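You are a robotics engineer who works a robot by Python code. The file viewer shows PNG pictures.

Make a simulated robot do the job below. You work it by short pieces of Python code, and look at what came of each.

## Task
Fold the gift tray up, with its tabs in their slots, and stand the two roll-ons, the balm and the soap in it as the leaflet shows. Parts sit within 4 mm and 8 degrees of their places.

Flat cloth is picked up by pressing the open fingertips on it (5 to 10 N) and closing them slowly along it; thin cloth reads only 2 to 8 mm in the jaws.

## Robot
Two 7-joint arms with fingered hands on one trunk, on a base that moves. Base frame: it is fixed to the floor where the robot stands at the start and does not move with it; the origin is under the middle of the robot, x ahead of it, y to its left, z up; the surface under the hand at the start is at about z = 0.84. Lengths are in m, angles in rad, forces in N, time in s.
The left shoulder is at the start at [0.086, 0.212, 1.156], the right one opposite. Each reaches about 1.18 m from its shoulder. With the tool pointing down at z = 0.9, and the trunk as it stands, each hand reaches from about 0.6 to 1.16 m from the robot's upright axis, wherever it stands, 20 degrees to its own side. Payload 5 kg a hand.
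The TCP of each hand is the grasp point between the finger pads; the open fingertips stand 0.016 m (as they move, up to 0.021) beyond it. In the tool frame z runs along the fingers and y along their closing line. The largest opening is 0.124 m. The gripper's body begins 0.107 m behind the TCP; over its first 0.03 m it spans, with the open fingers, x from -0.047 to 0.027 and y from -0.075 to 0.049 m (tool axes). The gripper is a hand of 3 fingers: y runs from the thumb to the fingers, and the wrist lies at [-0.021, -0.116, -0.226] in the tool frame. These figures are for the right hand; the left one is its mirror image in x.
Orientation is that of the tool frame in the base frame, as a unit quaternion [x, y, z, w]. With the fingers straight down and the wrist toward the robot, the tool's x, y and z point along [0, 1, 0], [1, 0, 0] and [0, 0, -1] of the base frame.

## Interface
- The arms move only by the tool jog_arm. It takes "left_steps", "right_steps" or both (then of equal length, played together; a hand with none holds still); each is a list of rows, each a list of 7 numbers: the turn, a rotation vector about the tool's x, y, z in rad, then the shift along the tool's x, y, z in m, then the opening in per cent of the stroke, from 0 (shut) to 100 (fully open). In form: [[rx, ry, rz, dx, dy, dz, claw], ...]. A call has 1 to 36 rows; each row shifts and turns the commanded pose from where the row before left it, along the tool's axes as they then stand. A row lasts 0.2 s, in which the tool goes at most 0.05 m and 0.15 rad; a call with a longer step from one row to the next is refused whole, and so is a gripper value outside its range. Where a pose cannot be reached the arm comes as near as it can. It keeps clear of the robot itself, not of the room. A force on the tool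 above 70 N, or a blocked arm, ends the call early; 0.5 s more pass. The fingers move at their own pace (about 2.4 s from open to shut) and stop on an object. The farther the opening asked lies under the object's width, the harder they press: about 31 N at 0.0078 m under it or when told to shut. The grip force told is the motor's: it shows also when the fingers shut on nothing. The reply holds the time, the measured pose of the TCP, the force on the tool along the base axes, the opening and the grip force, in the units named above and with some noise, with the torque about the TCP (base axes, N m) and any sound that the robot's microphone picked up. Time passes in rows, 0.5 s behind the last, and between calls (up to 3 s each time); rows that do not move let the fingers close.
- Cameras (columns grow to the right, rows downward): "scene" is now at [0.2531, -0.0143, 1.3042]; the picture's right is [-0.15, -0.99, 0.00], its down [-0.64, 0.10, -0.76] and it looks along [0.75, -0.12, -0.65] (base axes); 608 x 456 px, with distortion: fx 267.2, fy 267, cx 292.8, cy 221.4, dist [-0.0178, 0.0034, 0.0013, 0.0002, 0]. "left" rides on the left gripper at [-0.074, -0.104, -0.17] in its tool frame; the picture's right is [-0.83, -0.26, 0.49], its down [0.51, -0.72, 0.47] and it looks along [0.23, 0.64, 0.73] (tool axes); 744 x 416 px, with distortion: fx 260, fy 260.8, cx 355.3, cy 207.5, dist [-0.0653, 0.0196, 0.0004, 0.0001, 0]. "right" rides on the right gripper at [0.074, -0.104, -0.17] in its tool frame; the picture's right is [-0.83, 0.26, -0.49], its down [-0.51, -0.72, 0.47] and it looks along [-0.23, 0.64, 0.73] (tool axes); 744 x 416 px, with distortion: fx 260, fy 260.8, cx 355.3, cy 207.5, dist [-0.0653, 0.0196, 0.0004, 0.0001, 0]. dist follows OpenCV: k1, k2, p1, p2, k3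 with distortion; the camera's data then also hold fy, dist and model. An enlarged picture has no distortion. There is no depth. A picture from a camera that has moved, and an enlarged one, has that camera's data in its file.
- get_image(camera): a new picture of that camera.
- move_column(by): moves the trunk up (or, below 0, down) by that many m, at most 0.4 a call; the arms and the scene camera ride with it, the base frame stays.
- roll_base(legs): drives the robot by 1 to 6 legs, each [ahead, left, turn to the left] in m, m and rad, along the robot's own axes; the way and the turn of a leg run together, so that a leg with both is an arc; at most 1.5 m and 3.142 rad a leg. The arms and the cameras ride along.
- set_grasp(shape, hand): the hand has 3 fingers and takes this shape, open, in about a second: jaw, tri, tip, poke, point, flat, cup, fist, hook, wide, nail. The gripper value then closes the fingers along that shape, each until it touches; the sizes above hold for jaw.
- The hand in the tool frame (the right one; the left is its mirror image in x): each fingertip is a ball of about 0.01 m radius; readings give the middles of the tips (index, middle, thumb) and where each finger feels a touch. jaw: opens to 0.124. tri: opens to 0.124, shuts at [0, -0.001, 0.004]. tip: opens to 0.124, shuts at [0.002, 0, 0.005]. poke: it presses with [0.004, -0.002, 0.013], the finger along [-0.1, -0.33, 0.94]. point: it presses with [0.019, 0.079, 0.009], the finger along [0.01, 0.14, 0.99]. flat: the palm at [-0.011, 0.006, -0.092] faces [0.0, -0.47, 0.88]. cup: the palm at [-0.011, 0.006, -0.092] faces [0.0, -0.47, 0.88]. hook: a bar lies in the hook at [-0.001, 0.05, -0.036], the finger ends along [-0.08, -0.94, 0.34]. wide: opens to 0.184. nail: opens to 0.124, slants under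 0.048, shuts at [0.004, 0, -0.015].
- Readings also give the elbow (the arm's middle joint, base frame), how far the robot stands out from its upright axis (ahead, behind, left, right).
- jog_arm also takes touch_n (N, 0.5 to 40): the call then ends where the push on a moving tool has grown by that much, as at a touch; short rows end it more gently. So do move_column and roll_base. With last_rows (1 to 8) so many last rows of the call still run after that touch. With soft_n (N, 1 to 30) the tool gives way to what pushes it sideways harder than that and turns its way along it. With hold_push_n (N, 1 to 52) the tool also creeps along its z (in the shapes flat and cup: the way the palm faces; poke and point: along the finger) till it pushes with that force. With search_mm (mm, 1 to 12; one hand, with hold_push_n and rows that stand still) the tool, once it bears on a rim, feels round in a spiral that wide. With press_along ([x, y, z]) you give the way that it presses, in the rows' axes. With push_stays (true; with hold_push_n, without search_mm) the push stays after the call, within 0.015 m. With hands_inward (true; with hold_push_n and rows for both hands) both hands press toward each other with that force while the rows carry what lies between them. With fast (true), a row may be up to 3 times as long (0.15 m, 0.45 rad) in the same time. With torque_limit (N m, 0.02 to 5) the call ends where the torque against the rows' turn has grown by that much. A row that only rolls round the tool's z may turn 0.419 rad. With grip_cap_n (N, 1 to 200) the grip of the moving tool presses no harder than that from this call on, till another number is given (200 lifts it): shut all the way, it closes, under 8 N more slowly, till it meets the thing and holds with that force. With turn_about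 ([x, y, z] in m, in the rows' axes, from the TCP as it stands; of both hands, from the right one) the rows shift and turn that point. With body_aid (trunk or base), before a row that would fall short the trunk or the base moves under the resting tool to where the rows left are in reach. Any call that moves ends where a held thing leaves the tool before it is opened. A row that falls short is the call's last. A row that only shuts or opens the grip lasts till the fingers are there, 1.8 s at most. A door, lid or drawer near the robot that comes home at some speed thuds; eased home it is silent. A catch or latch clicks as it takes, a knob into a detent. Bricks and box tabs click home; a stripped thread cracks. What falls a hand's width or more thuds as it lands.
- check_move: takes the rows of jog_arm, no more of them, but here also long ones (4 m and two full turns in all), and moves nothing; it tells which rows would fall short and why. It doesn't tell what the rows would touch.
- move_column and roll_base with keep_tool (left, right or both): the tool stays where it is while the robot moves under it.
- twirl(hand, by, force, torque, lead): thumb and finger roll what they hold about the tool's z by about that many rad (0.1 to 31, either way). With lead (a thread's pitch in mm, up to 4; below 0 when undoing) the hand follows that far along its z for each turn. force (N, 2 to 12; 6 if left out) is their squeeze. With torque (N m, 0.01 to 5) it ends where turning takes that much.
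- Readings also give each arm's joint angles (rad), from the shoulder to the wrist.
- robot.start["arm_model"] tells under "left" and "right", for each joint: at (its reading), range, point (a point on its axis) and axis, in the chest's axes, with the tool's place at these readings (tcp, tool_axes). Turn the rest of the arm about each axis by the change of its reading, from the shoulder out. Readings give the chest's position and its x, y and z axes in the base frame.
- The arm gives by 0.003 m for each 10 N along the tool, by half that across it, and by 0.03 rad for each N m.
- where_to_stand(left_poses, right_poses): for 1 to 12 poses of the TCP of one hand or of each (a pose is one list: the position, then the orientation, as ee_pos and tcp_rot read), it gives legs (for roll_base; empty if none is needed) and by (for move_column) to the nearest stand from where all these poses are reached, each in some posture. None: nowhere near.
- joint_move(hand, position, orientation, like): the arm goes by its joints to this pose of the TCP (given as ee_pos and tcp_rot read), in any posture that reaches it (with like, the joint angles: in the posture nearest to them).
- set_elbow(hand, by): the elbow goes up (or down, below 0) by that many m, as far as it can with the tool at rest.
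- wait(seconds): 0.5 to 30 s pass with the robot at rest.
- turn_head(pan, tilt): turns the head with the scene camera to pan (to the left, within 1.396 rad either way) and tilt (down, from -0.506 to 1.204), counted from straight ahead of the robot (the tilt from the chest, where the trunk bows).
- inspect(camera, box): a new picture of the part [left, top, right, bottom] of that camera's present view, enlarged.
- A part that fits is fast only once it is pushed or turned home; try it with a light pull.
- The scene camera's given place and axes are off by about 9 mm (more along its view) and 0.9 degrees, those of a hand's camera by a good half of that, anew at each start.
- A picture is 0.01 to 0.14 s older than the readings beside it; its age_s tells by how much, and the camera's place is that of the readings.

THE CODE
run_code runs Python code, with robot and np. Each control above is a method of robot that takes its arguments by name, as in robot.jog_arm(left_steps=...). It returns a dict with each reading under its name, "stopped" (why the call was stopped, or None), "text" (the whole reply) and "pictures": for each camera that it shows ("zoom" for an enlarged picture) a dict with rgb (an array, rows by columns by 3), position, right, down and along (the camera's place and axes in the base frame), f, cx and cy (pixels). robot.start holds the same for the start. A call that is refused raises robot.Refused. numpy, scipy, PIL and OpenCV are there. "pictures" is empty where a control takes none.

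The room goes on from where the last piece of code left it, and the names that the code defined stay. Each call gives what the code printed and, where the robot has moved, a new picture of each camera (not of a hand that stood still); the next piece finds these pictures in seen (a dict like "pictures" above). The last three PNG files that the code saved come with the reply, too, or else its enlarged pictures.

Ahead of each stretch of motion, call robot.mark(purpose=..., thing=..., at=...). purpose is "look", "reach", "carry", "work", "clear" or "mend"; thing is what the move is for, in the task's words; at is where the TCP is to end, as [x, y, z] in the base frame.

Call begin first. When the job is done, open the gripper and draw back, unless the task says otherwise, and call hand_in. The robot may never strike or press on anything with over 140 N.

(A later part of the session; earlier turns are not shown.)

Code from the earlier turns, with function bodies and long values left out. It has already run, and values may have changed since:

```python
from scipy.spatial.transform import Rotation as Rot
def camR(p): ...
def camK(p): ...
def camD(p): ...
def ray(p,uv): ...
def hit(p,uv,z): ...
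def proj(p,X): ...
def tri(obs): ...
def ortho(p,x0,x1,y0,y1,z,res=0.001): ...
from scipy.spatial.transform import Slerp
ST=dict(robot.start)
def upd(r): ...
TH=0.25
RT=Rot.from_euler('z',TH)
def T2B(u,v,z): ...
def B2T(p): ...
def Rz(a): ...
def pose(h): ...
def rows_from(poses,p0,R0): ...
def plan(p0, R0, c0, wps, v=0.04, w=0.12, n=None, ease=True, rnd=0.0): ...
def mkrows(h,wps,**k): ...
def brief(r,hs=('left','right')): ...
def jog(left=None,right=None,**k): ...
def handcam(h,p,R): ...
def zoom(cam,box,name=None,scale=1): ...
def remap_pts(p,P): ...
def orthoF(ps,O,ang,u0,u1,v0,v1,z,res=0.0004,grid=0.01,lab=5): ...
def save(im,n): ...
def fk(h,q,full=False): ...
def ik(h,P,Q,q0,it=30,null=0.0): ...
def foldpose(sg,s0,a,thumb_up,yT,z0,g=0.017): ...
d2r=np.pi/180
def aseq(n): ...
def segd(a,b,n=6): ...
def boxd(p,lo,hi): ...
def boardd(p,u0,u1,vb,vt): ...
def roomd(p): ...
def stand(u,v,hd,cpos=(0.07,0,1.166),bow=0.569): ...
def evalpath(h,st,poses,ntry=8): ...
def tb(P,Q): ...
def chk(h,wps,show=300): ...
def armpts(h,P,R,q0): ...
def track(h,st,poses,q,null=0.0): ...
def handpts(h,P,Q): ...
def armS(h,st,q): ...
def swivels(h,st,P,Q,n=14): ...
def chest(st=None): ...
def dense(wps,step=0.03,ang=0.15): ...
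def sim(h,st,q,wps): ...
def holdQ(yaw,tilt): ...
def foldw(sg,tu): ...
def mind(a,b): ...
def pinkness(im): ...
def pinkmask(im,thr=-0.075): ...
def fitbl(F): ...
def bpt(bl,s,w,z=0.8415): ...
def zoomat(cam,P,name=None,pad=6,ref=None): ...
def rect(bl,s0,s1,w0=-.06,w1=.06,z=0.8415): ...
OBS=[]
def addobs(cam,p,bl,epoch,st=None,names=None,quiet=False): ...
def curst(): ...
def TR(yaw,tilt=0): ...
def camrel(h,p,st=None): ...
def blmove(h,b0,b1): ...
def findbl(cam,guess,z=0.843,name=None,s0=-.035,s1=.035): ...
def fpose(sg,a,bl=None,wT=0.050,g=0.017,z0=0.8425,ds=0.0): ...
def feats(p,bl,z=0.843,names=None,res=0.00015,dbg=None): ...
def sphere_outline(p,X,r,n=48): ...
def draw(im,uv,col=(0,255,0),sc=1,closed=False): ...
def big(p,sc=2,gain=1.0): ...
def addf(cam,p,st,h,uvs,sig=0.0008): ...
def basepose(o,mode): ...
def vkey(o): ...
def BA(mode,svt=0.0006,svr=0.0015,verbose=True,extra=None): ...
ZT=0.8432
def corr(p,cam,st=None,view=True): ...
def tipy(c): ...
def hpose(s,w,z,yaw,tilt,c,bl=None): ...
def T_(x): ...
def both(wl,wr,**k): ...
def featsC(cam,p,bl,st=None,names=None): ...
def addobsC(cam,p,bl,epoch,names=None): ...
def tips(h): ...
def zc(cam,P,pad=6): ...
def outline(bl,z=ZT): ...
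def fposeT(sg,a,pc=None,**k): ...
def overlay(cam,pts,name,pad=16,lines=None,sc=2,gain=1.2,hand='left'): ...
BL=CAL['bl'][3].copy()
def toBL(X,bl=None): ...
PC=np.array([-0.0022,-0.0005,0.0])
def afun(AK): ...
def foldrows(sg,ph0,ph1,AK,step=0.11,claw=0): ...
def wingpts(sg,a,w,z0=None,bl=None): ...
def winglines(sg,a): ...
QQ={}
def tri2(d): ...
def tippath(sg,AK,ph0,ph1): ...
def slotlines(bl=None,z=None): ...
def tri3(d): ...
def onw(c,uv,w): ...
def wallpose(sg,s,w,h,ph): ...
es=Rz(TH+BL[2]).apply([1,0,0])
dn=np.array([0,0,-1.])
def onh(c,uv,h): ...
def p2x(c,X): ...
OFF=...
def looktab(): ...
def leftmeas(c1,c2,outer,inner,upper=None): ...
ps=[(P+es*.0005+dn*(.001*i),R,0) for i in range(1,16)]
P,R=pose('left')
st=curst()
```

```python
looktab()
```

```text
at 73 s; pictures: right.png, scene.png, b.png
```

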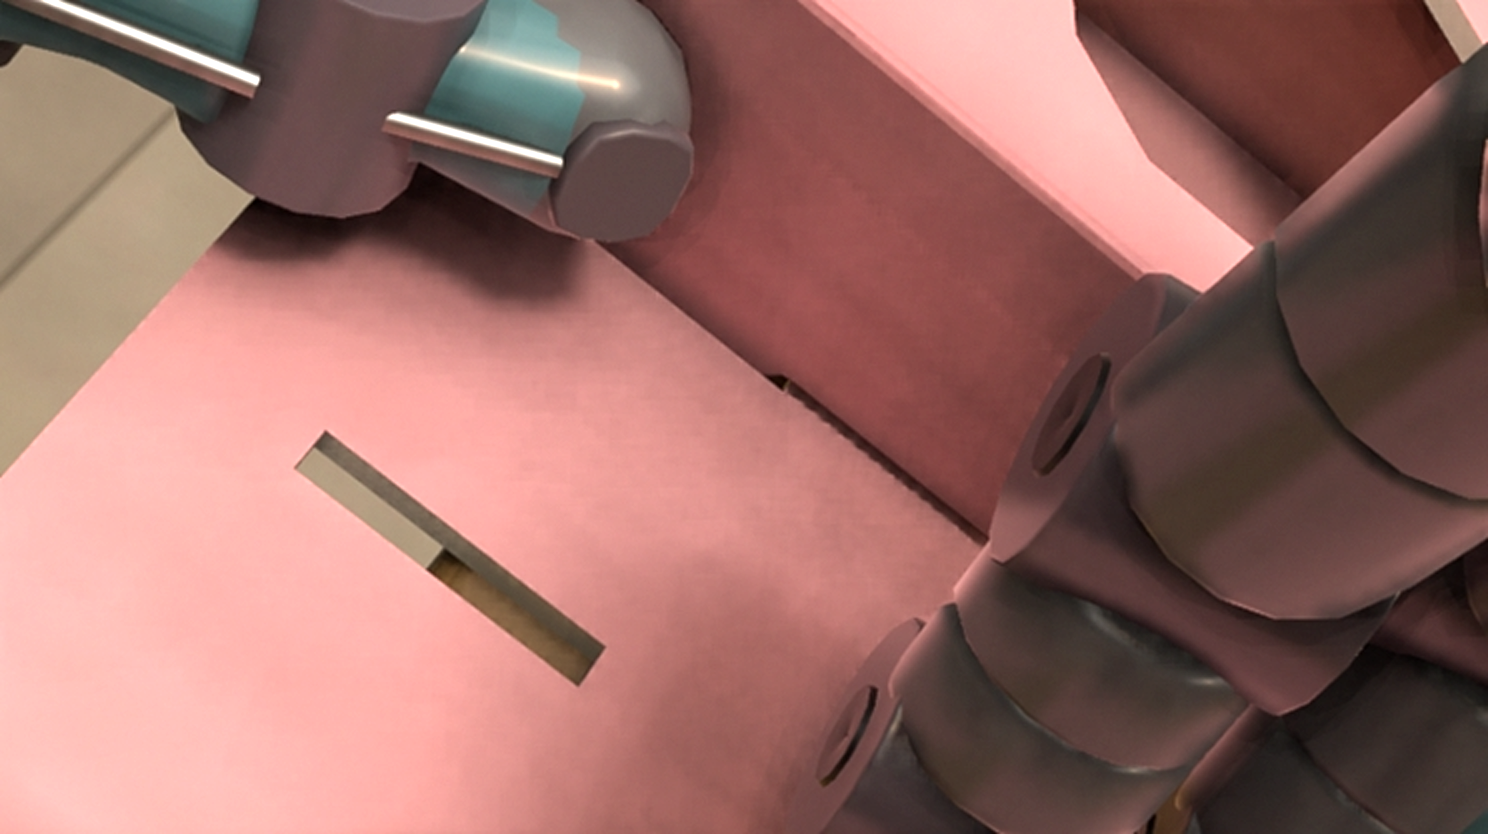

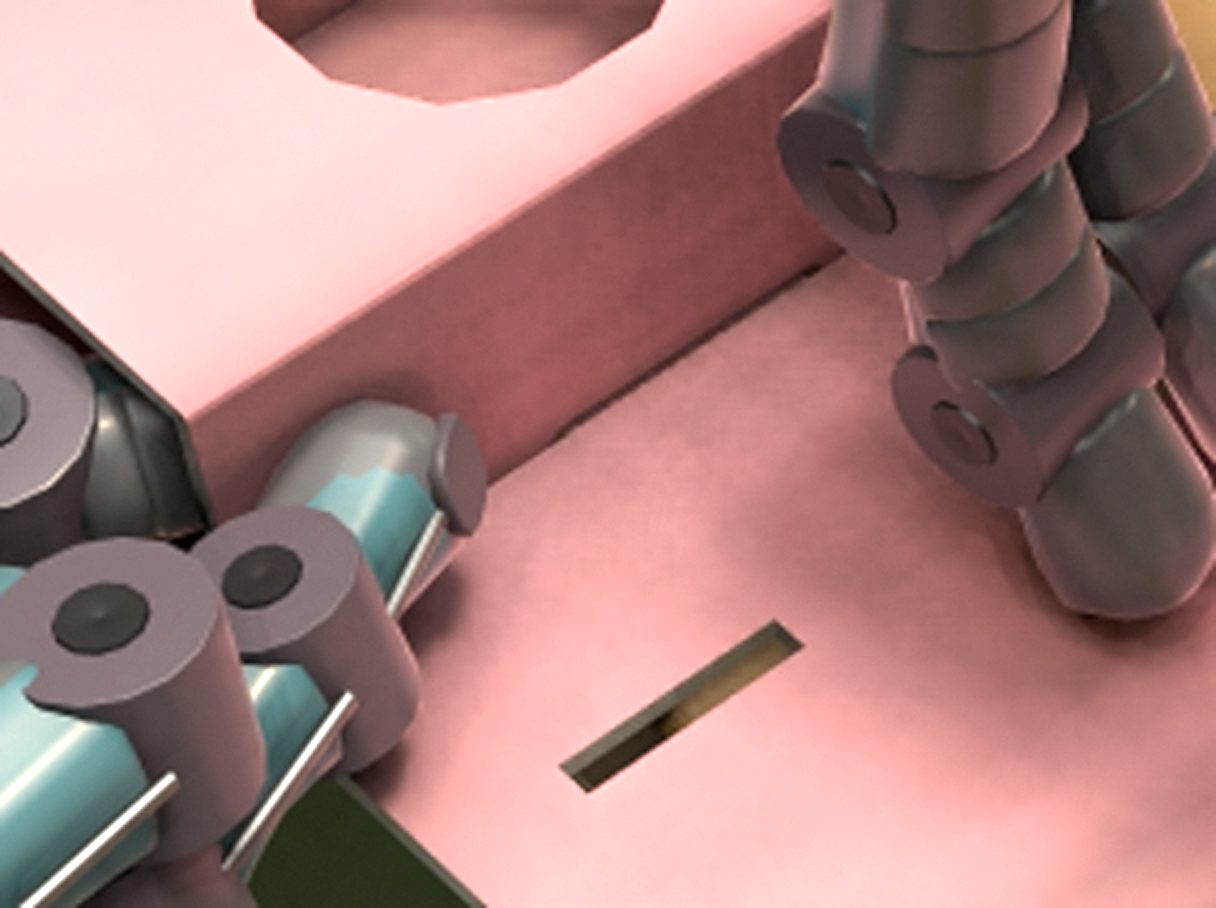

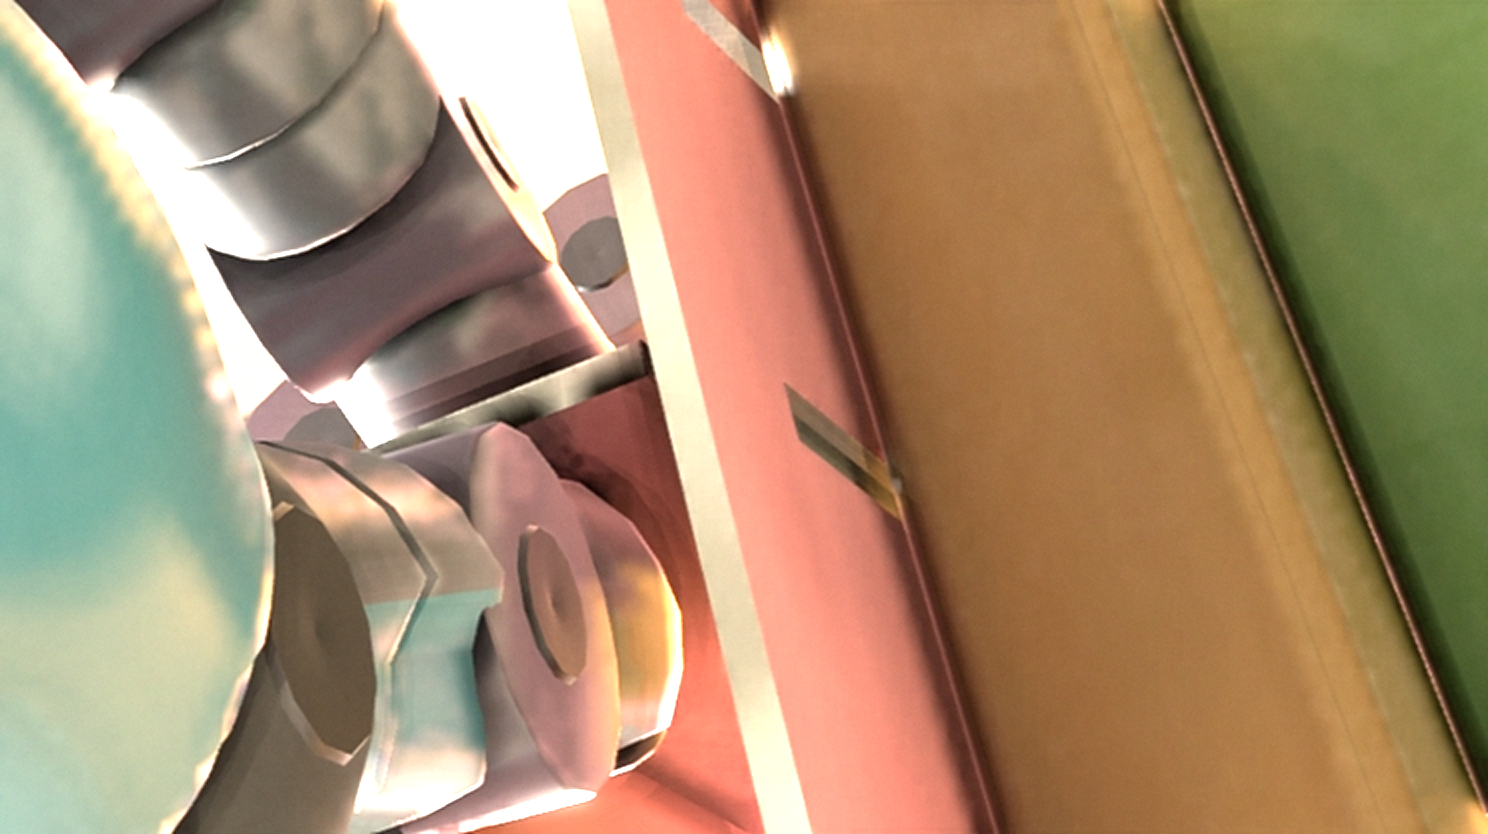

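```python
P,R=pose('left')
robot.mark(purpose='work',thing='gift tray tabs into slots',at=(P+dn*.003).tolist())
ps=[(P-es*.0004+dn*(.0012*i),R,0) for i in range(1,13)]
r=jog(left=rows_from(ps,P,R),touch_n=17);print(toBL(pose('left')[0]+pose('left')[1].apply(PC))-[0,0,ZT])
z,q,im=overlay('left',rect(BL,.0,.04,.03,.06,ZT),'b.png',sc=1,pad=8,gain=2.)
```

```text
t 75.1 stopped: stopped in row 10 (left hand): the force on the tool changed by as much as was asked; the commanded pose now lies on the row's line, as far along as the tool got
  left [0.8943 0.024  0.8621] q [ 0.576 -0.406  0.545  0.455] F [-1.1, 1.5, 3.6] T [0.0, 0.0, -0.03] open 0.0002 grip 28.5
  * left_touch : [[-0.0025, 0.0008, 0.0046], None, [-0.0006, -0.0019, 0.0036]]
  * right_still pressing with : 12
  * right_touch : [[0.0144, 0.0381, 0.0154], None, None]
  * left joints allow a turn about the tool's z of : [2.443, -6.109]
  * stopped in row 10 (left hand) : the force on the tool changed by as much as was asked; the commanded pose now lies on the row's line, as far along as the tool got
[0.0186 0.0497 0.0167]
at 75 s; pictures: scene, b.png
```

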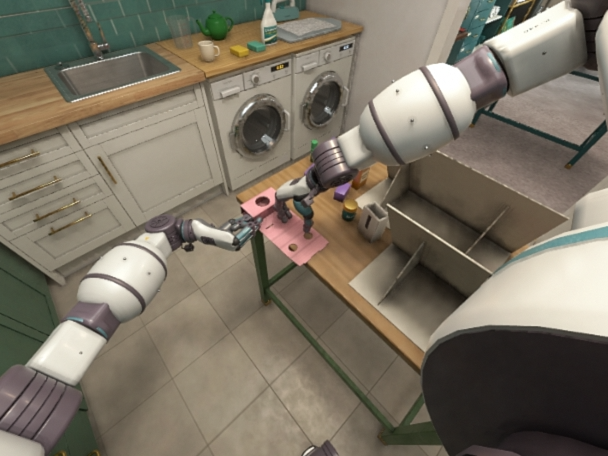

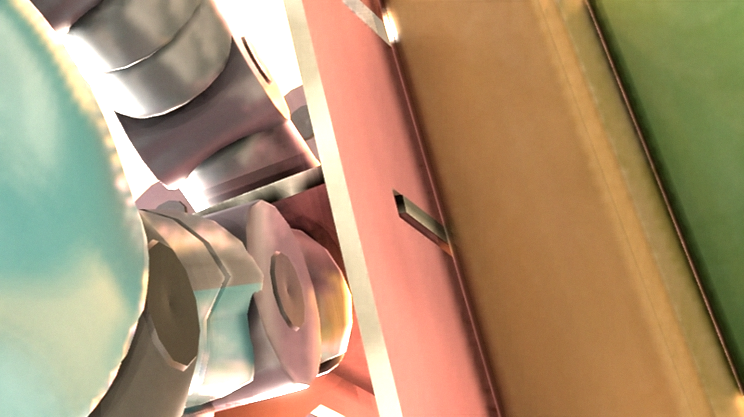

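```python
P,R=pose('left');ew=Rz(TH+BL[2]).apply([0,1,0])
robot.mark(purpose='clear',thing='gift tray wing',at=(P+ew*.045).tolist())
ps=[(P,R,6),(P,R,14),(P,R,14)]+plan(P,R,14,[(P+ew*.045-dn*.002,R,16)],v=0.015)
r=jog(left=rows_from(ps,P,R));print(ST['left_fingertips'])
for cam in('right','scene','left'):QQ[cam]=overlay(cam,np.vstack(winglines(1,np.array([90,90,90])*d2r)+[rect(BL,-.03,.08)]),cam+'.png',sc=2,pad=3,gain=1.3 if cam!='left' else 2)[1]
```

```text
t 78.6 stopped: None
  left [0.8825 0.067  0.8624] q [ 0.579 -0.405  0.543  0.454] F [0.2, 0.1, -0.3] T [0.01, 0.0, 0.04] open 0.0221 grip 0.0
  * right_still pressing with : 12
  * right_touch : [[0.0145, 0.0384, 0.016], None, None]
  * left joints allow a turn about the tool's z of : [2.443, -5.934]
[[-0.0022, 0.0187, 0.0053], [0.0117, -0.0055, -0.0571], [0.0004, -0.0211, 0.0028]]
at 79 s; pictures: scene, left, right.png, scene.png, left.png
```

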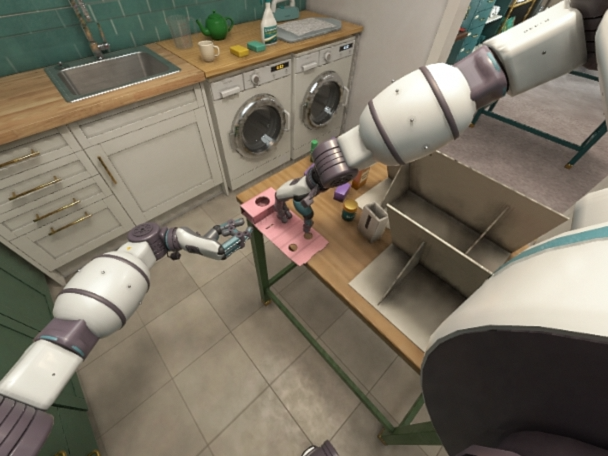

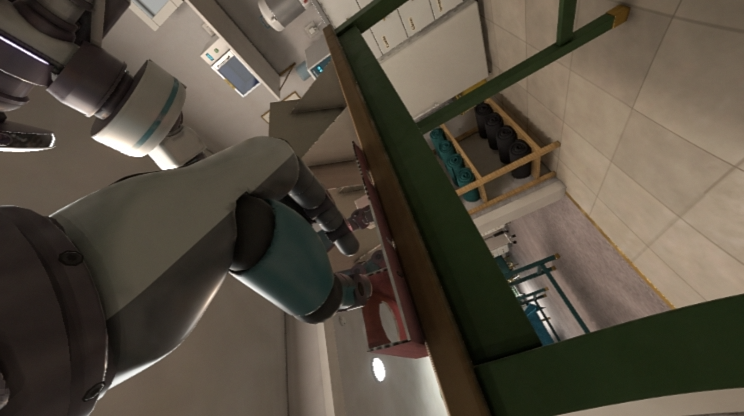

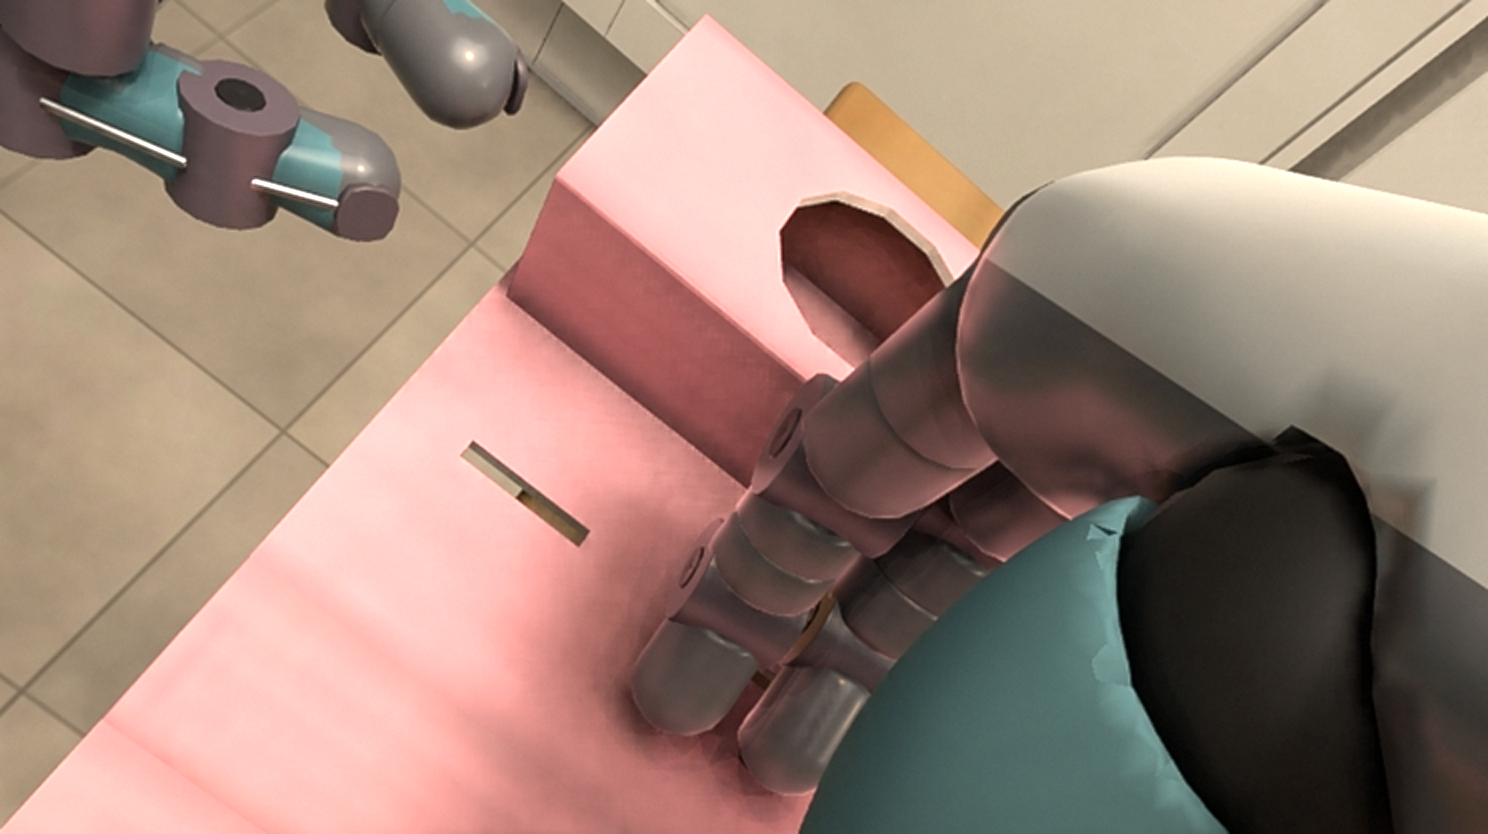

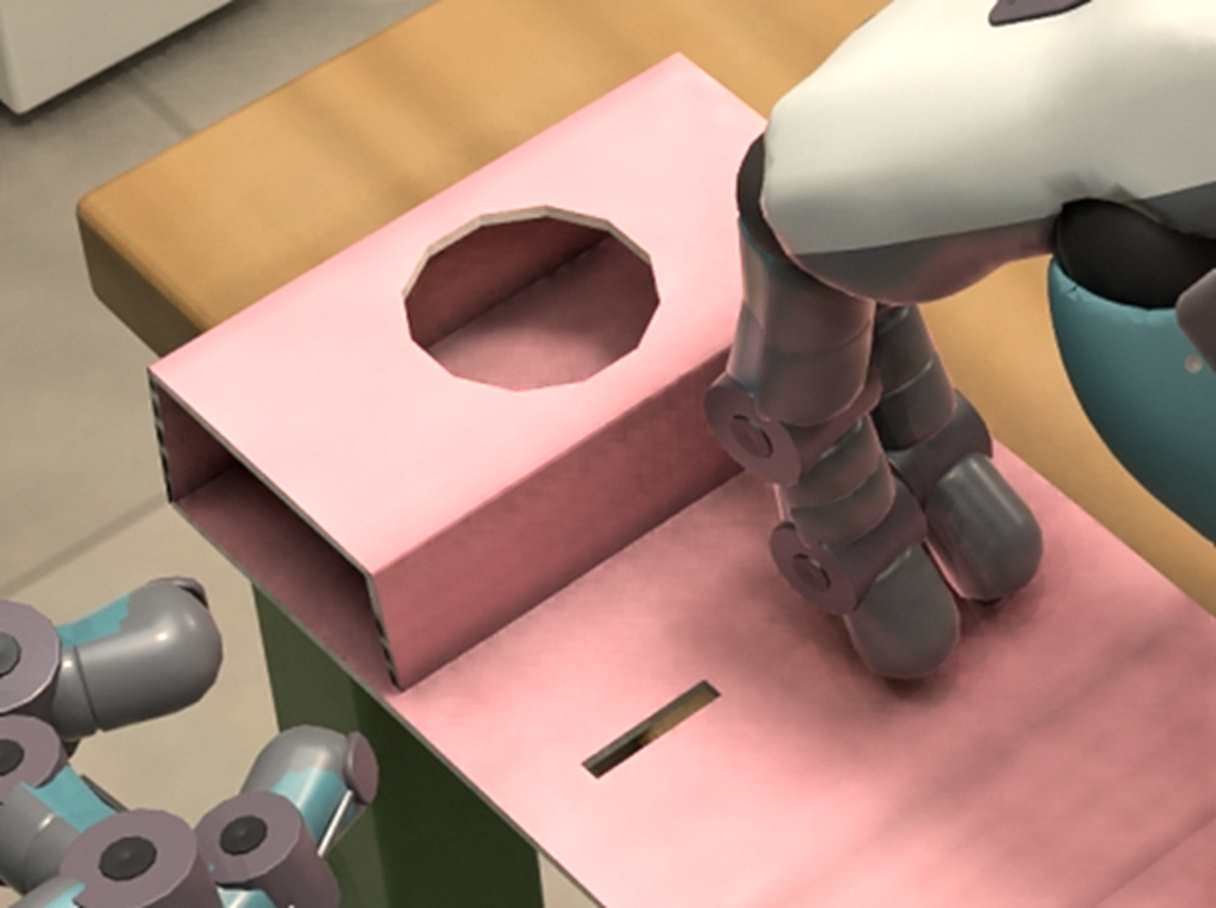

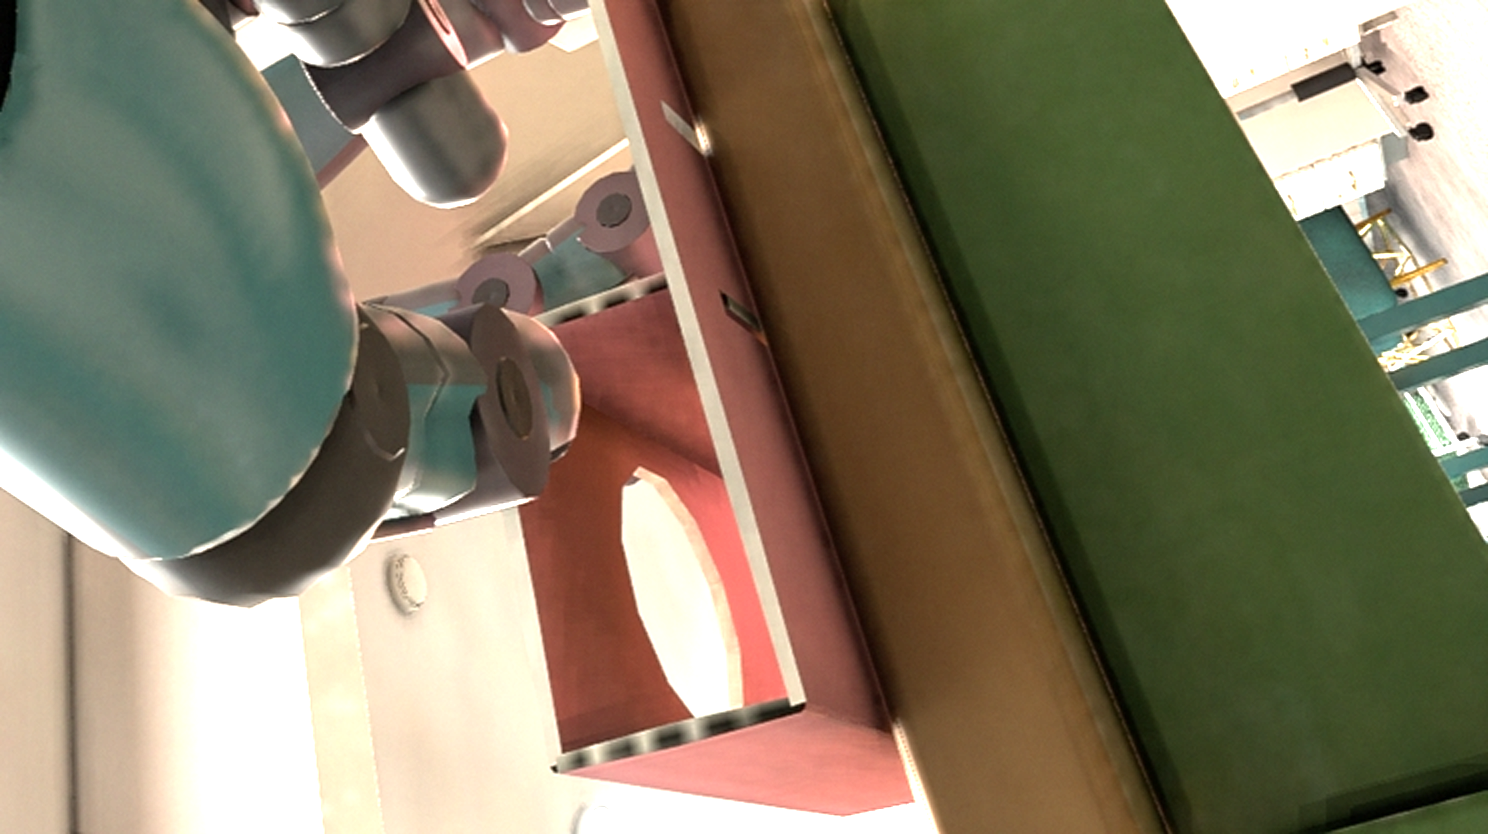

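```python
st=curst();Pr,Rr_=pose('right')
for yaw,tilt,c in[(1.3,.25,20),(1.6,.25,20),(1.8,.25,20),(2.0,.25,20),(2.0,.35,20),(2.2,.3,20)]:
    H2=hpose(0.043,-0.032,ZT+.0351,yaw,tilt,c)
    w=[(Pr+[0,0,.06],Rr_),(H2[0]+[0,0,.03],H2[1]),H2,(H2[0]+RT.apply([-.03,-.05,0]),H2[1])]
    s=sim('right',st,ST['right_joint angles'],[T_(x) for x in w])
    print(yaw,tilt,c,'e %.3f cl %.3f mg %.2f'%(s['e'],s['cl'],s['mg']),'cam',toBL(handcam('right',*H2)['position']),np.round(proj(handcam('right',*H2),[bpt(BL,-.0188,.03),bpt(BL,-.0188,-.03),bpt(BL,-.0188,-.057)])).tolist(),chk('right',w)['text'][:110].replace('\n',' '),s['q'][-1])
AK1=np.array([[0,0,0],[4,19,12],[45,30,35],[74,42,62],[82,58,86],[86,76,92],[89,84,92]])*d2r
G1=dict(wT=0.051,g=0.0170,z0=ZT-0.0013)
def fposeL(sg,a,lag,**k):
    P,R=fpose(sg,a,**k);R=R*Rot.from_rotvec([0,0,sg*lag]);return P-R.apply(PC),R
P,R=pose('left')
for lag0,lag1 in[(0,0),(.15,.35)]:
    pre=fposeL(-1,[0,0,0],lag0,**dict(G1,wT=0.10))
    w=[pre]+[fposeL(-1,afun(AK1)(x),lag0+(lag1-lag0)*min(1,x),**G1) for x in np.linspace(0,265*d2r,30)]
    print((R.inv()*pre[1]).as_rotvec(),chk('left',w)['text'][:300])
    s=sim('left',st,ST['left_joint angles'],[T_(x) for x in w]);print('e %.3f cl %.3f mg %.2f sc %.2f'%(s['e'],s['cl'],s['mg'],s['sc']),s['q'][-1])
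```

```text
1.3 0.25 20 e 0.000 cl 0.113 mg 0.23 cam [-0.0561 -0.0887  1.0923] [[304.0, 179.0], [291.0, 234.0], [285.0, 262.0]] every row is in reach right fingertips at the last pose, as now bent (base frame): [[0.912, -0.091, 0.878], [0 [-0.8939  2.1213  0.7253  1.6123  2.1899 -0.827  -1.2266]
1.6 0.25 20 e 0.000 cl 0.121 mg 0.18 cam [-0.035  -0.1154  1.0923] [[325.0, 172.0], [299.0, 217.0], [285.0, 241.0]] every row is in reach right fingertips at the last pose, as now bent (base frame): [[0.908, -0.095, 0.878], [0 [-0.9446  2.1543  0.7849  1.5501  2.2285 -0.9654 -1.529 ]
1.8 0.25 20 e 0.000 cl 0.128 mg 0.16 cam [-0.0168 -0.1293  1.0923] [[339.0, 171.0], [306.0, 208.0], [288.0, 227.0]] every row is in reach right fingertips at the last pose, as now bent (base frame): [[0.907, -0.098, 0.878], [0 [-0.9696  2.1809  0.8128  1.5153  2.2322 -1.0519 -1.7113]
2.0 0.25 20 e 0.000 cl 0.137 mg 0.14 cam [ 0.0037 -0.1392  1.0923] [[353.0, 174.0], [314.0, 201.0], [294.0, 216.0]] every row is in reach right fingertips at the last pose, as now bent (base frame): [[0.906, -0.102, 0.878], [0 [-0.9865  2.2098  0.8297  1.4876  2.2235 -1.13   -1.884 ]
2.0 0.35 20 e 0.000 cl 0.150 mg 0.20 cam [-0.0046 -0.1203  1.0995] [[358.0, 168.0], [317.0, 197.0], [296.0, 211.0]] every row is in reach right fingertips at the last pose, as now bent (base frame): [[0.906, -0.102, 0.877], [0 [-0.9222  2.2272  0.7547  1.5598  2.1378 -1.0526 -1.7949]
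2.2 0.3 20 e 0.000 cl 0.150 mg 0.16 cam [ 0.0199 -0.1365  1.0962] [[369.0, 175.0], [325.0, 194.0], [303.0, 203.0]] every row is in reach right fingertips at the last pose, as now bent (base frame): [[0.905, -0.105, 0.878], [0 [-0.968   2.2381  0.8094  1.5099  2.1593 -1.1556 -2.008 ]
[-0.0007 -0.0019  1.6568] every row is in reach
left fingertips at the last pose, as now bent (base frame): [[0.879, 0.017, 0.869], [0.841, 0.071, 0.852], [0.841, 0.009, 0.862]]
e 0.000 cl 0.145 mg 0.43 sc 0.27 [ 0.5131  0.1449 -0.7959  1.6024  0.587   0.0055  1.1359]
[-0.0006 -0.0019  1.5068] every row is in reach
left fingertips at the last pose, as now bent (base frame): [[0.879, 0.017, 0.862], [0.837, 0.07, 0.854], [0.841, 0.009, 0.869]]
e 0.000 cl 0.156 mg 0.41 sc 0.22 [ 0.3927  0.0071 -0.5993  1.6991  0.5963 -0.3791  1.2207]
at 79 s; pictures: scene
```

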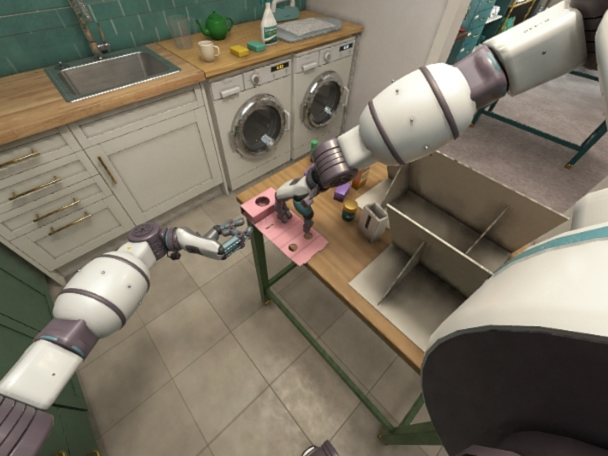

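```python
H2=hpose(0.045,-0.033,ZT+.0351,1.9,0.28,22)
G1=dict(wT=0.051,g=0.0160,z0=ZT-0.0013)
pre=fposeL(-1,[0,0,0],0.12,**dict(G1,wT=0.095))
Pr,Rr_=pose('right');sl=Slerp([0,1],Rot.concatenate([Rr_,H2[1]]))
L,Rr=both([(pre[0],pre[1],16)],[(Pr+[0,0,.045],Rr_,45),(Pr+[0,0,.07]+0.25*(H2[0]-Pr),sl(.25),38),(H2[0]+[0,0,.022],H2[1],22)],rnd=0.8,v=0.03,w=0.12)
print(len(L),robot.check_move(left_steps=L,right_steps=Rr)['text'][:80])
robot.mark(purpose='reach',thing='gift tray second wing',at=pre[0].tolist())
r=jog(left=L,right=Rr)
for h in('left','right'):print(ST[h+'_fingertips'],ST[h+'_joint angles'],B2T(ST[h+'_elbow']))
print([toBL(t)-[0,0,ZT] for t in tips('right')])
```

```text
19 every row is in reach
left fingertips at the last pose, as now bent (base frame)
t 83.5 stopped: None
  left [0.7091 0.0215 0.8412] q [ 0.135 -0.693  0.706 -0.05 ] F [-1.1, -0.7, -0.8] T [0.0, 0.02, -0.01] open 0.0221 grip 0.0
  right [ 0.9513 -0.0695  0.9139] q [-0.283  0.949 -0.134  0.026] F [-0.8, 0.7, 0.4] T [-0.01, 0.01, 0.0] open 0.029 grip 0.1
  * left joints allow a turn about the tool's z of : [0.524, -4.712]
  * right joints allow a turn about the tool's z of : [1.047, -1.92]
[[-0.0022, 0.0187, 0.0053], [0.0117, -0.0055, -0.0571], [0.0004, -0.0211, 0.0028]] [1.087, 0.522, -1.487, 1.981, -2.236, 0.614, 0.0] [0.5085 0.7246 0.9971]
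[[0.0076, 0.0234, 0.0047], [-0.0149, 0.024, 0.0046], [0.0004, -0.0245, 0.0039]] [-0.981, 2.3, 0.841, 1.477, 2.236, -1.098, -1.707] [ 0.4318 -0.244   1.3715]
[array([ 0.0348, -0.0376,  0.0601]), array([ 0.056 , -0.0302,  0.0594]), array([ 0.056 , -0.079 ,  0.0736])]
at 84 s; pictures: scene, right, left
```

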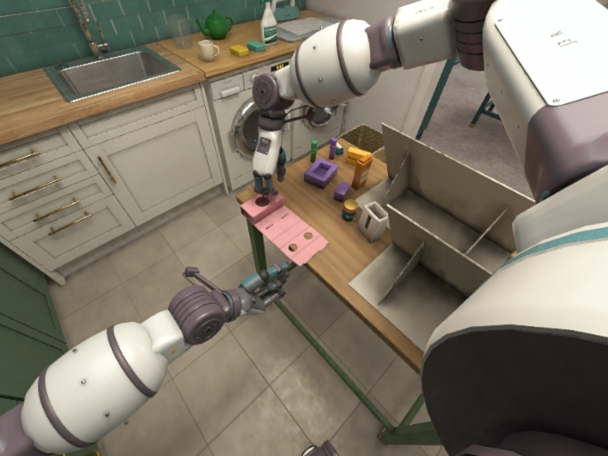

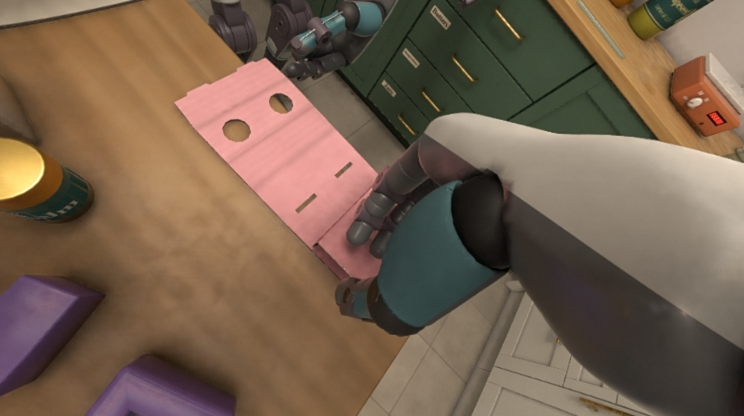

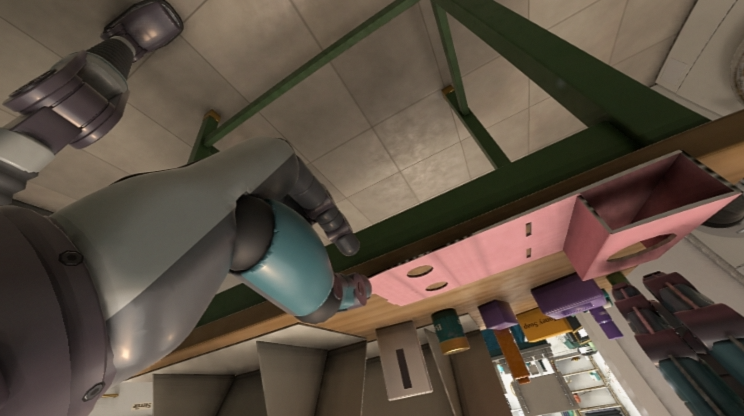

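```python
P,R=pose('right')
robot.mark(purpose='work',thing='gift tray (hold down)',at=(P+dn*.014).tolist())
r=jog(right=mkrows('right',[(P+dn*.011,R,22)],n=3))
P,R=pose('right')
r=jog(right=[[0,0,0,0,0,0,22]]*6,hold_push_n=12,push_stays=True,press_along=R.inv().apply([0,0,-1]).tolist())
print([toBL(t)-[0,0,ZT] for t in tips('right')])
nm=['s1p','s1m','h1p','h1m']
addobsC('right',zc('right',rect(BL,-.14,-.01,-.05,.05)),BL,4,nm)
addobsC('scene',zc('scene',rect(BL,-.14,-.01,-.05,.05)),BL,4,nm)
addobsC('left',zc('left',rect(BL,-.14,-.01,-.05,.05)),BL,4,nm)
CAL=BA('tcp',verbose=False);print(CAL['bl'][4],CAL['bl'][3],CAL['x'][18:23])
for k,v in CAL['view'].items():
    if k in [vkey(o) for o in OBS[-3:]]:print(k,np.round(v*1000,1))
```

```text
t 84.4 stopped: None
  right [ 0.9517 -0.07    0.9016] q [-0.283  0.949 -0.134  0.026] F [-0.5, 0.3, 0.1] T [0.03, -0.01, 0.0] open 0.029 grip 0.0
  * right joints allow a turn about the tool's z of : [1.047, -1.92]
t 86.1 stopped: None
  right [ 0.9506 -0.0679  0.8985] q [-0.283  0.95  -0.131  0.025] F [-1.0, 0.5, 14.1] T [0.2, 0.12, 0.05] open 0.0266 grip 0.0
  * left_mean force : [0.07, 0.09, 0.2]
  * right_mean force : [-1.5, 0.56, 10.08]
  * right_still pressing with : 12
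  * right_touch : [[0.009, 0.0212, 0.016], [-0.0169, 0.0202, 0.0152], None]
  * right joints allow a turn about the tool's z of : [1.047, -1.92]
[array([ 0.0339, -0.0394,  0.0449]), array([ 0.057 , -0.0289,  0.044 ]), array([ 0.0558, -0.0773,  0.058 ])]
right {'s1p': (1.02, [2.1, 0.6]), 's1m': (1.04, [2.7, 0.6]), 'h1p': (0.98, [1.8, 0.0]), 'h1m': (1.0, [2.4, -0.0])}
scene {'s1p': (1.0, [1.1, 1.1]), 's1m': (1.01, [1.5, 1.1]), 'h1p': (0.99, [1.5, 0.4]), 'h1m': (0.99, [1.9, 0.4])}
left {'s1p': (1.01, [0.5, 3.6]), 's1m': (1.03, [1.0, 3.4]), 'h1p': (0.99, [0.8, 2.2]), 'h1m': (0.96, [1.3, 2.0])}
[ 0.7146 -0.0338  0.0212] [ 0.7125 -0.0351  0.0143] [ 0.0188  0.03   -0.1205  0.1474  0.8428]
('left', np.float64(0.7465), np.float64(0.2092), np.float64(0.936)) [0.7 0.3 0.5 0.5 0.8 0.6]
('right', np.float64(0.9224), np.float64(-0.1496), np.float64(1.0931)) [ 0.2 -0.5  0.6  0.   0.8 -0.2]
('scene', np.float64(0.3907), np.float64(0.1725), np.float64(1.4588)) [-0.   0.1 -0.2  0.1 -0.7  0.3]
at 86 s; pictures: scene, right, 296_zoom.png, 298_zoom.png, 300_zoom.png
```

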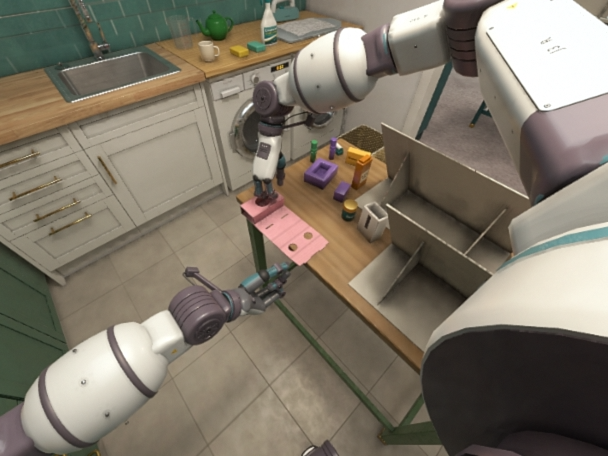

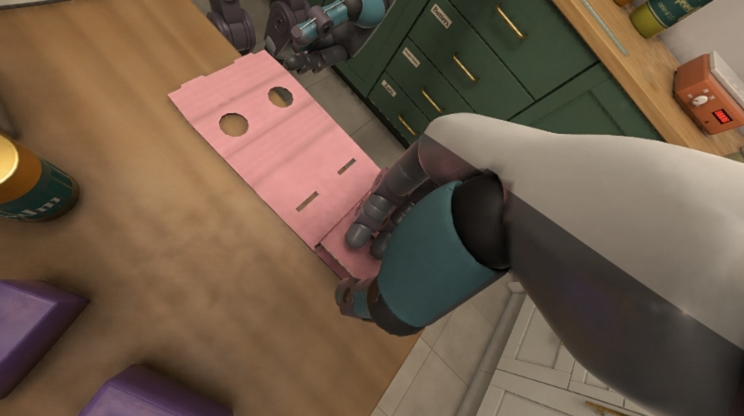

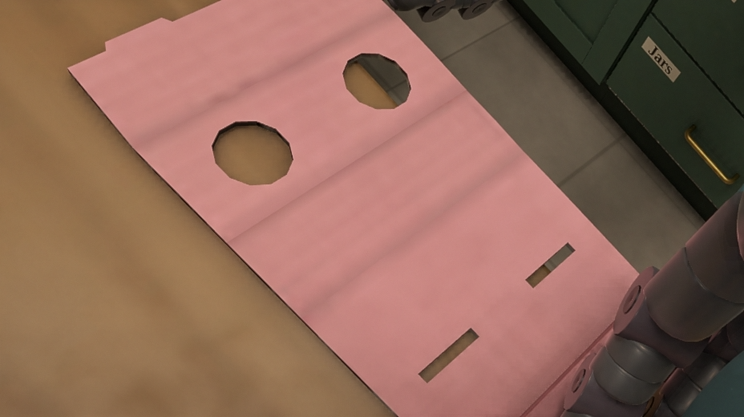

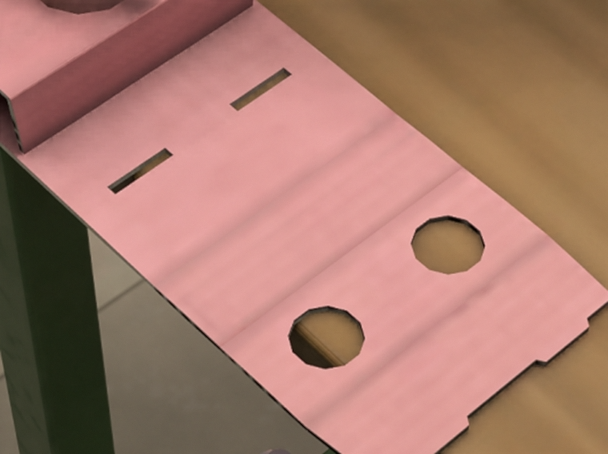

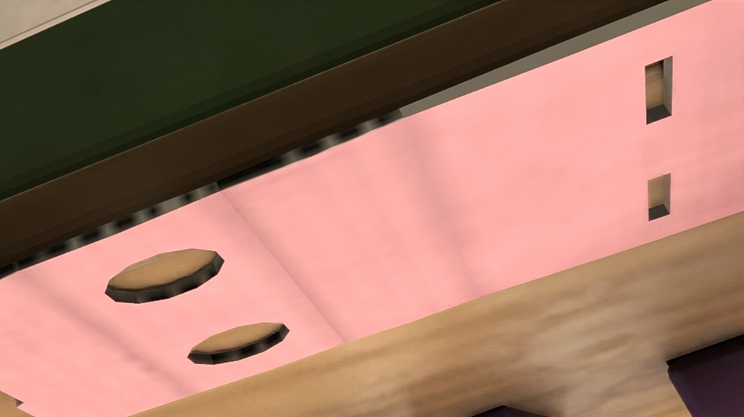

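```python
BL=CAL['bl'][4].copy();ZT=0.843
G1=dict(wT=0.052,g=0.0160,z0=ZT-0.0014)
g0=fposeL(-1,[0,0,0],0.12,**G1)
robot.mark(purpose='reach',thing='gift tray second wing',at=g0[0].tolist())
r=jog(left=mkrows('left',[(g0[0],g0[1],13)],v=0.013),touch_n=6);P,R=pose('left');print(toBL(P+R.apply(PC)),g0[0]-P)
if not r['stopped']:
    rows=rows_from([(g0[0],g0[1],7),(g0[0],g0[1],0),(g0[0],g0[1],0),(g0[0],g0[1],0)],P,R)
    r=jog(left=rows,grip_cap_n=28);print(ST['left_fingertips']);P,R=pose('left');print(toBL(P+R.apply(PC)))
for cam in('right','scene','left'):overlay(cam,[g0[0],bpt(BL,-.1765,.057),bpt(BL,-.1425,.06)],cam+'.png',lines=[outline(BL)],sc=1)
```

```text
t 88.7 stopped: None
  left [ 0.7239 -0.021   0.842 ] q [ 0.138 -0.696  0.702 -0.053] F [-0.5, 2.2, 0.5] T [0.01, 0.02, -0.01] open 0.0171 grip 0.0
  * left_touch : [[-0.0062, 0.0204, 0.0171], None, None]
  * right_still pressing with : 12
  * right_touch : [[0.0108, 0.0243, 0.0164], None, None]
  * left joints allow a turn about the tool's z of : [0.524, -4.538]
[-0.1578  0.0507  0.8422] [-0.0009  0.0011 -0.0006]
t 90.3 stopped: None
  left [ 0.7235 -0.0209  0.8414] q [ 0.137 -0.692  0.707 -0.053] F [-0.5, -0.8, 1.7] T [-0.01, 0.05, -0.03] open 0.0108 grip 28.2
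  * left_mean force : [0.16, -0.96, 2.59]
  * left_touch : [[-0.0042, 0.0009, 0.0023], None, [-0.0009, -0.001, 0.0009]]
  * right_mean force : [0.68, -2.54, 11.65]
  * right_still pressing with : 12
  * right_touch : [[0.0119, 0.0246, 0.0158], None, None]
  * left joints allow a turn about the tool's z of : [0.524, -4.712]
[[-0.0047, 0.0079, 0.0019], [0.012, -0.0052, -0.0691], [-0.0012, -0.0095, 0.0011]]
[-0.1582  0.0509  0.8416]
at 90 s; pictures: scene, left, right.png, scene.png, left.png
```

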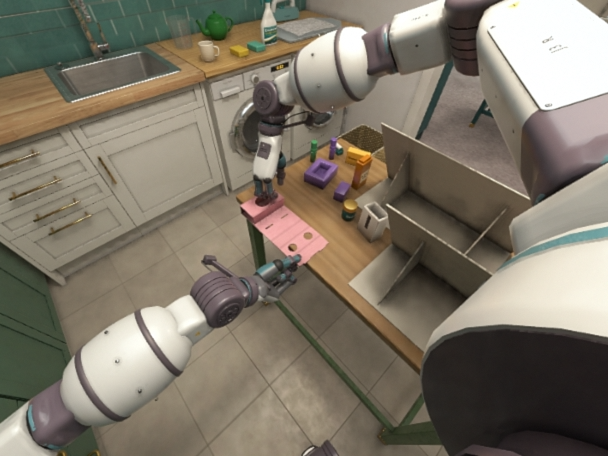

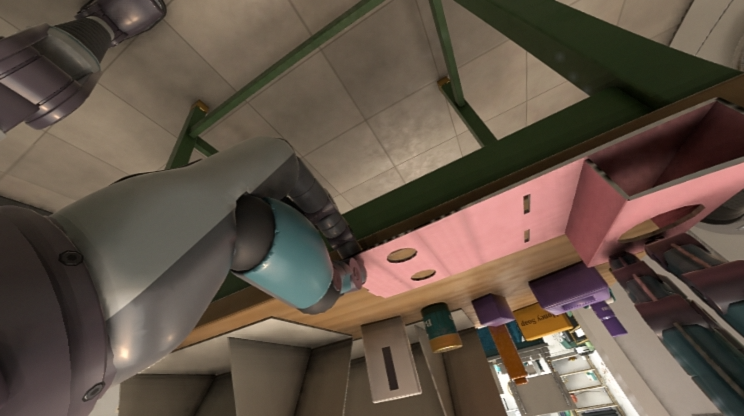

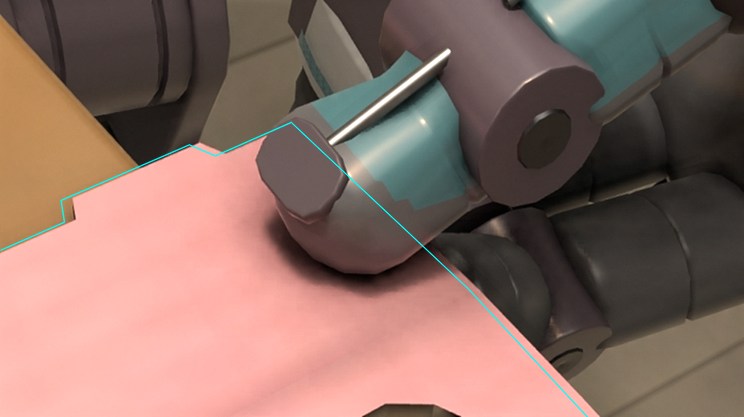

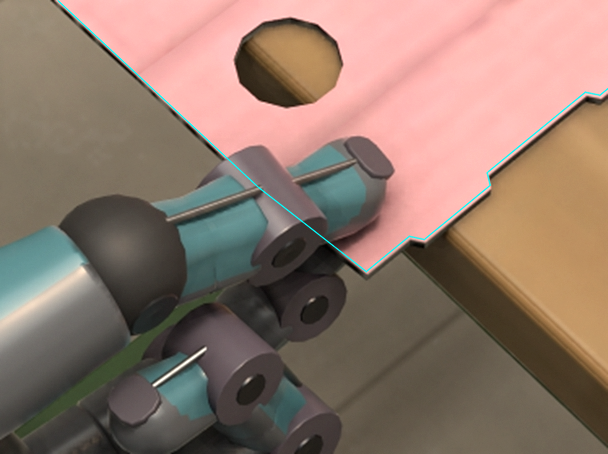

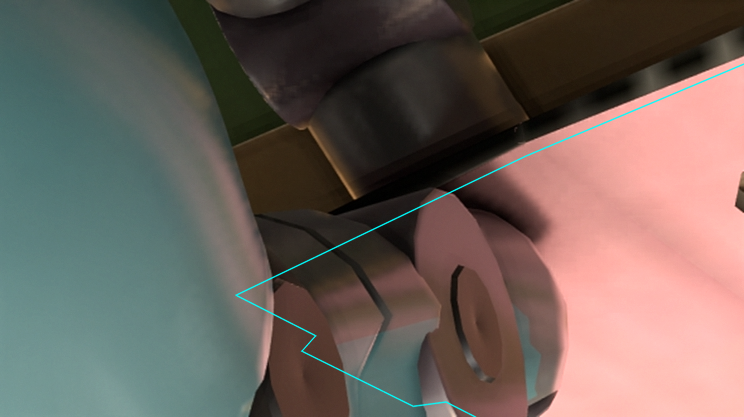

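```python
PC=np.array([-0.0026,-0.0003,0.0]);P,R=pose('left');c=toBL(P+R.apply(PC))
G1=dict(wT=c[1],g=-c[0]-0.1425,z0=ZT-0.0014);print(G1)
def foldrows1(ph0,ph1,AK,lag0,lag1,step=0.11,ramp=0.6):
    f=afun(AK);n=int(np.ceil((abs(ph1-ph0)+abs(lag1-lag0))/step))+2
    wt=np.ones(n);wt[0]=wt[-1]=.35;wt[1]=wt[-2]=.75
    x=np.linspace(ph0,ph1,200);lg=lag0+(lag1-lag0)*np.clip((x-ph0)/ramp,0,1);tot=x+lg
    tt=tot[0]+np.cumsum(wt)/wt.sum()*(tot[-1]-tot[0]);ph=np.interp(tt,tot,x);lg=np.interp(tt,tot,lg)
    ps=[(*fposeL(-1,f(a),l,**G1),0) for a,l in zip(ph,lg)]
    return rows_from(ps,*pose('left')),ps
PH=110*d2r;LAG=0.30
rows,ps=foldrows1(0,PH,AK1,0.12,LAG);print(len(rows),robot.check_move(left_steps=rows)['text'][:60])
robot.mark(purpose='work',thing='gift tray second wing (fold)',at=ps[-1][0].tolist())
r=jog(left=rows+[[0]*7]*2);print(ST['left_fingertips'],ST['left_joint angles'],pose('left')[0]-ps[-1][0],B2T(ST['left_elbow']))
a=afun(AK1)(PH)
for cam in('right','scene','left'):QQ[cam]=overlay(cam,np.vstack(winglines(-1,a)+[rect(BL,-.06,0)]),cam+'.png',lines=winglines(-1,a)+slotlines()[:2],sc=2,pad=6)[1]
```

```text
{'wT': np.float64(0.05088322130178349), 'g': np.float64(0.015307601202553867), 'z0': 0.8416}
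22 every row is in reach
left fingertips at the last pose, as n
t 95.3 stopped: None
  left [ 0.7906 -0.003   0.9258] q [ 0.669 -0.228  0.399  0.584] F [0.6, 0.4, -3.1] T [0.08, -0.11, -0.04] open 0.0094 grip 27.6
  * left_mean force : [0.02, 0.15, -2.52]
  * left_touch : [[-0.0022, 0.0028, 0.0033], None, [-0.0027, -0.0016, 0.0016]]
  * right_mean force : [0.57, -0.74, 12.36]
  * right_still pressing with : 12
  * right_touch : [[0.0094, 0.0244, 0.0169], None, None]
  * left joints allow a turn about the tool's z of : [2.793, -2.618]
[[-0.0055, 0.0074, 0.0029], [0.0123, -0.0028, -0.0702], [0.001, -0.0082, 0.0006]] [0.946, 0.255, -1.086, 1.381, -0.476, 1.119, 0.262] [ 0.0017 -0.0003 -0.0003] [0.4823 0.6104 0.928 ]
at 95 s; pictures: scene, left, right.png, scene.png, left.png
```

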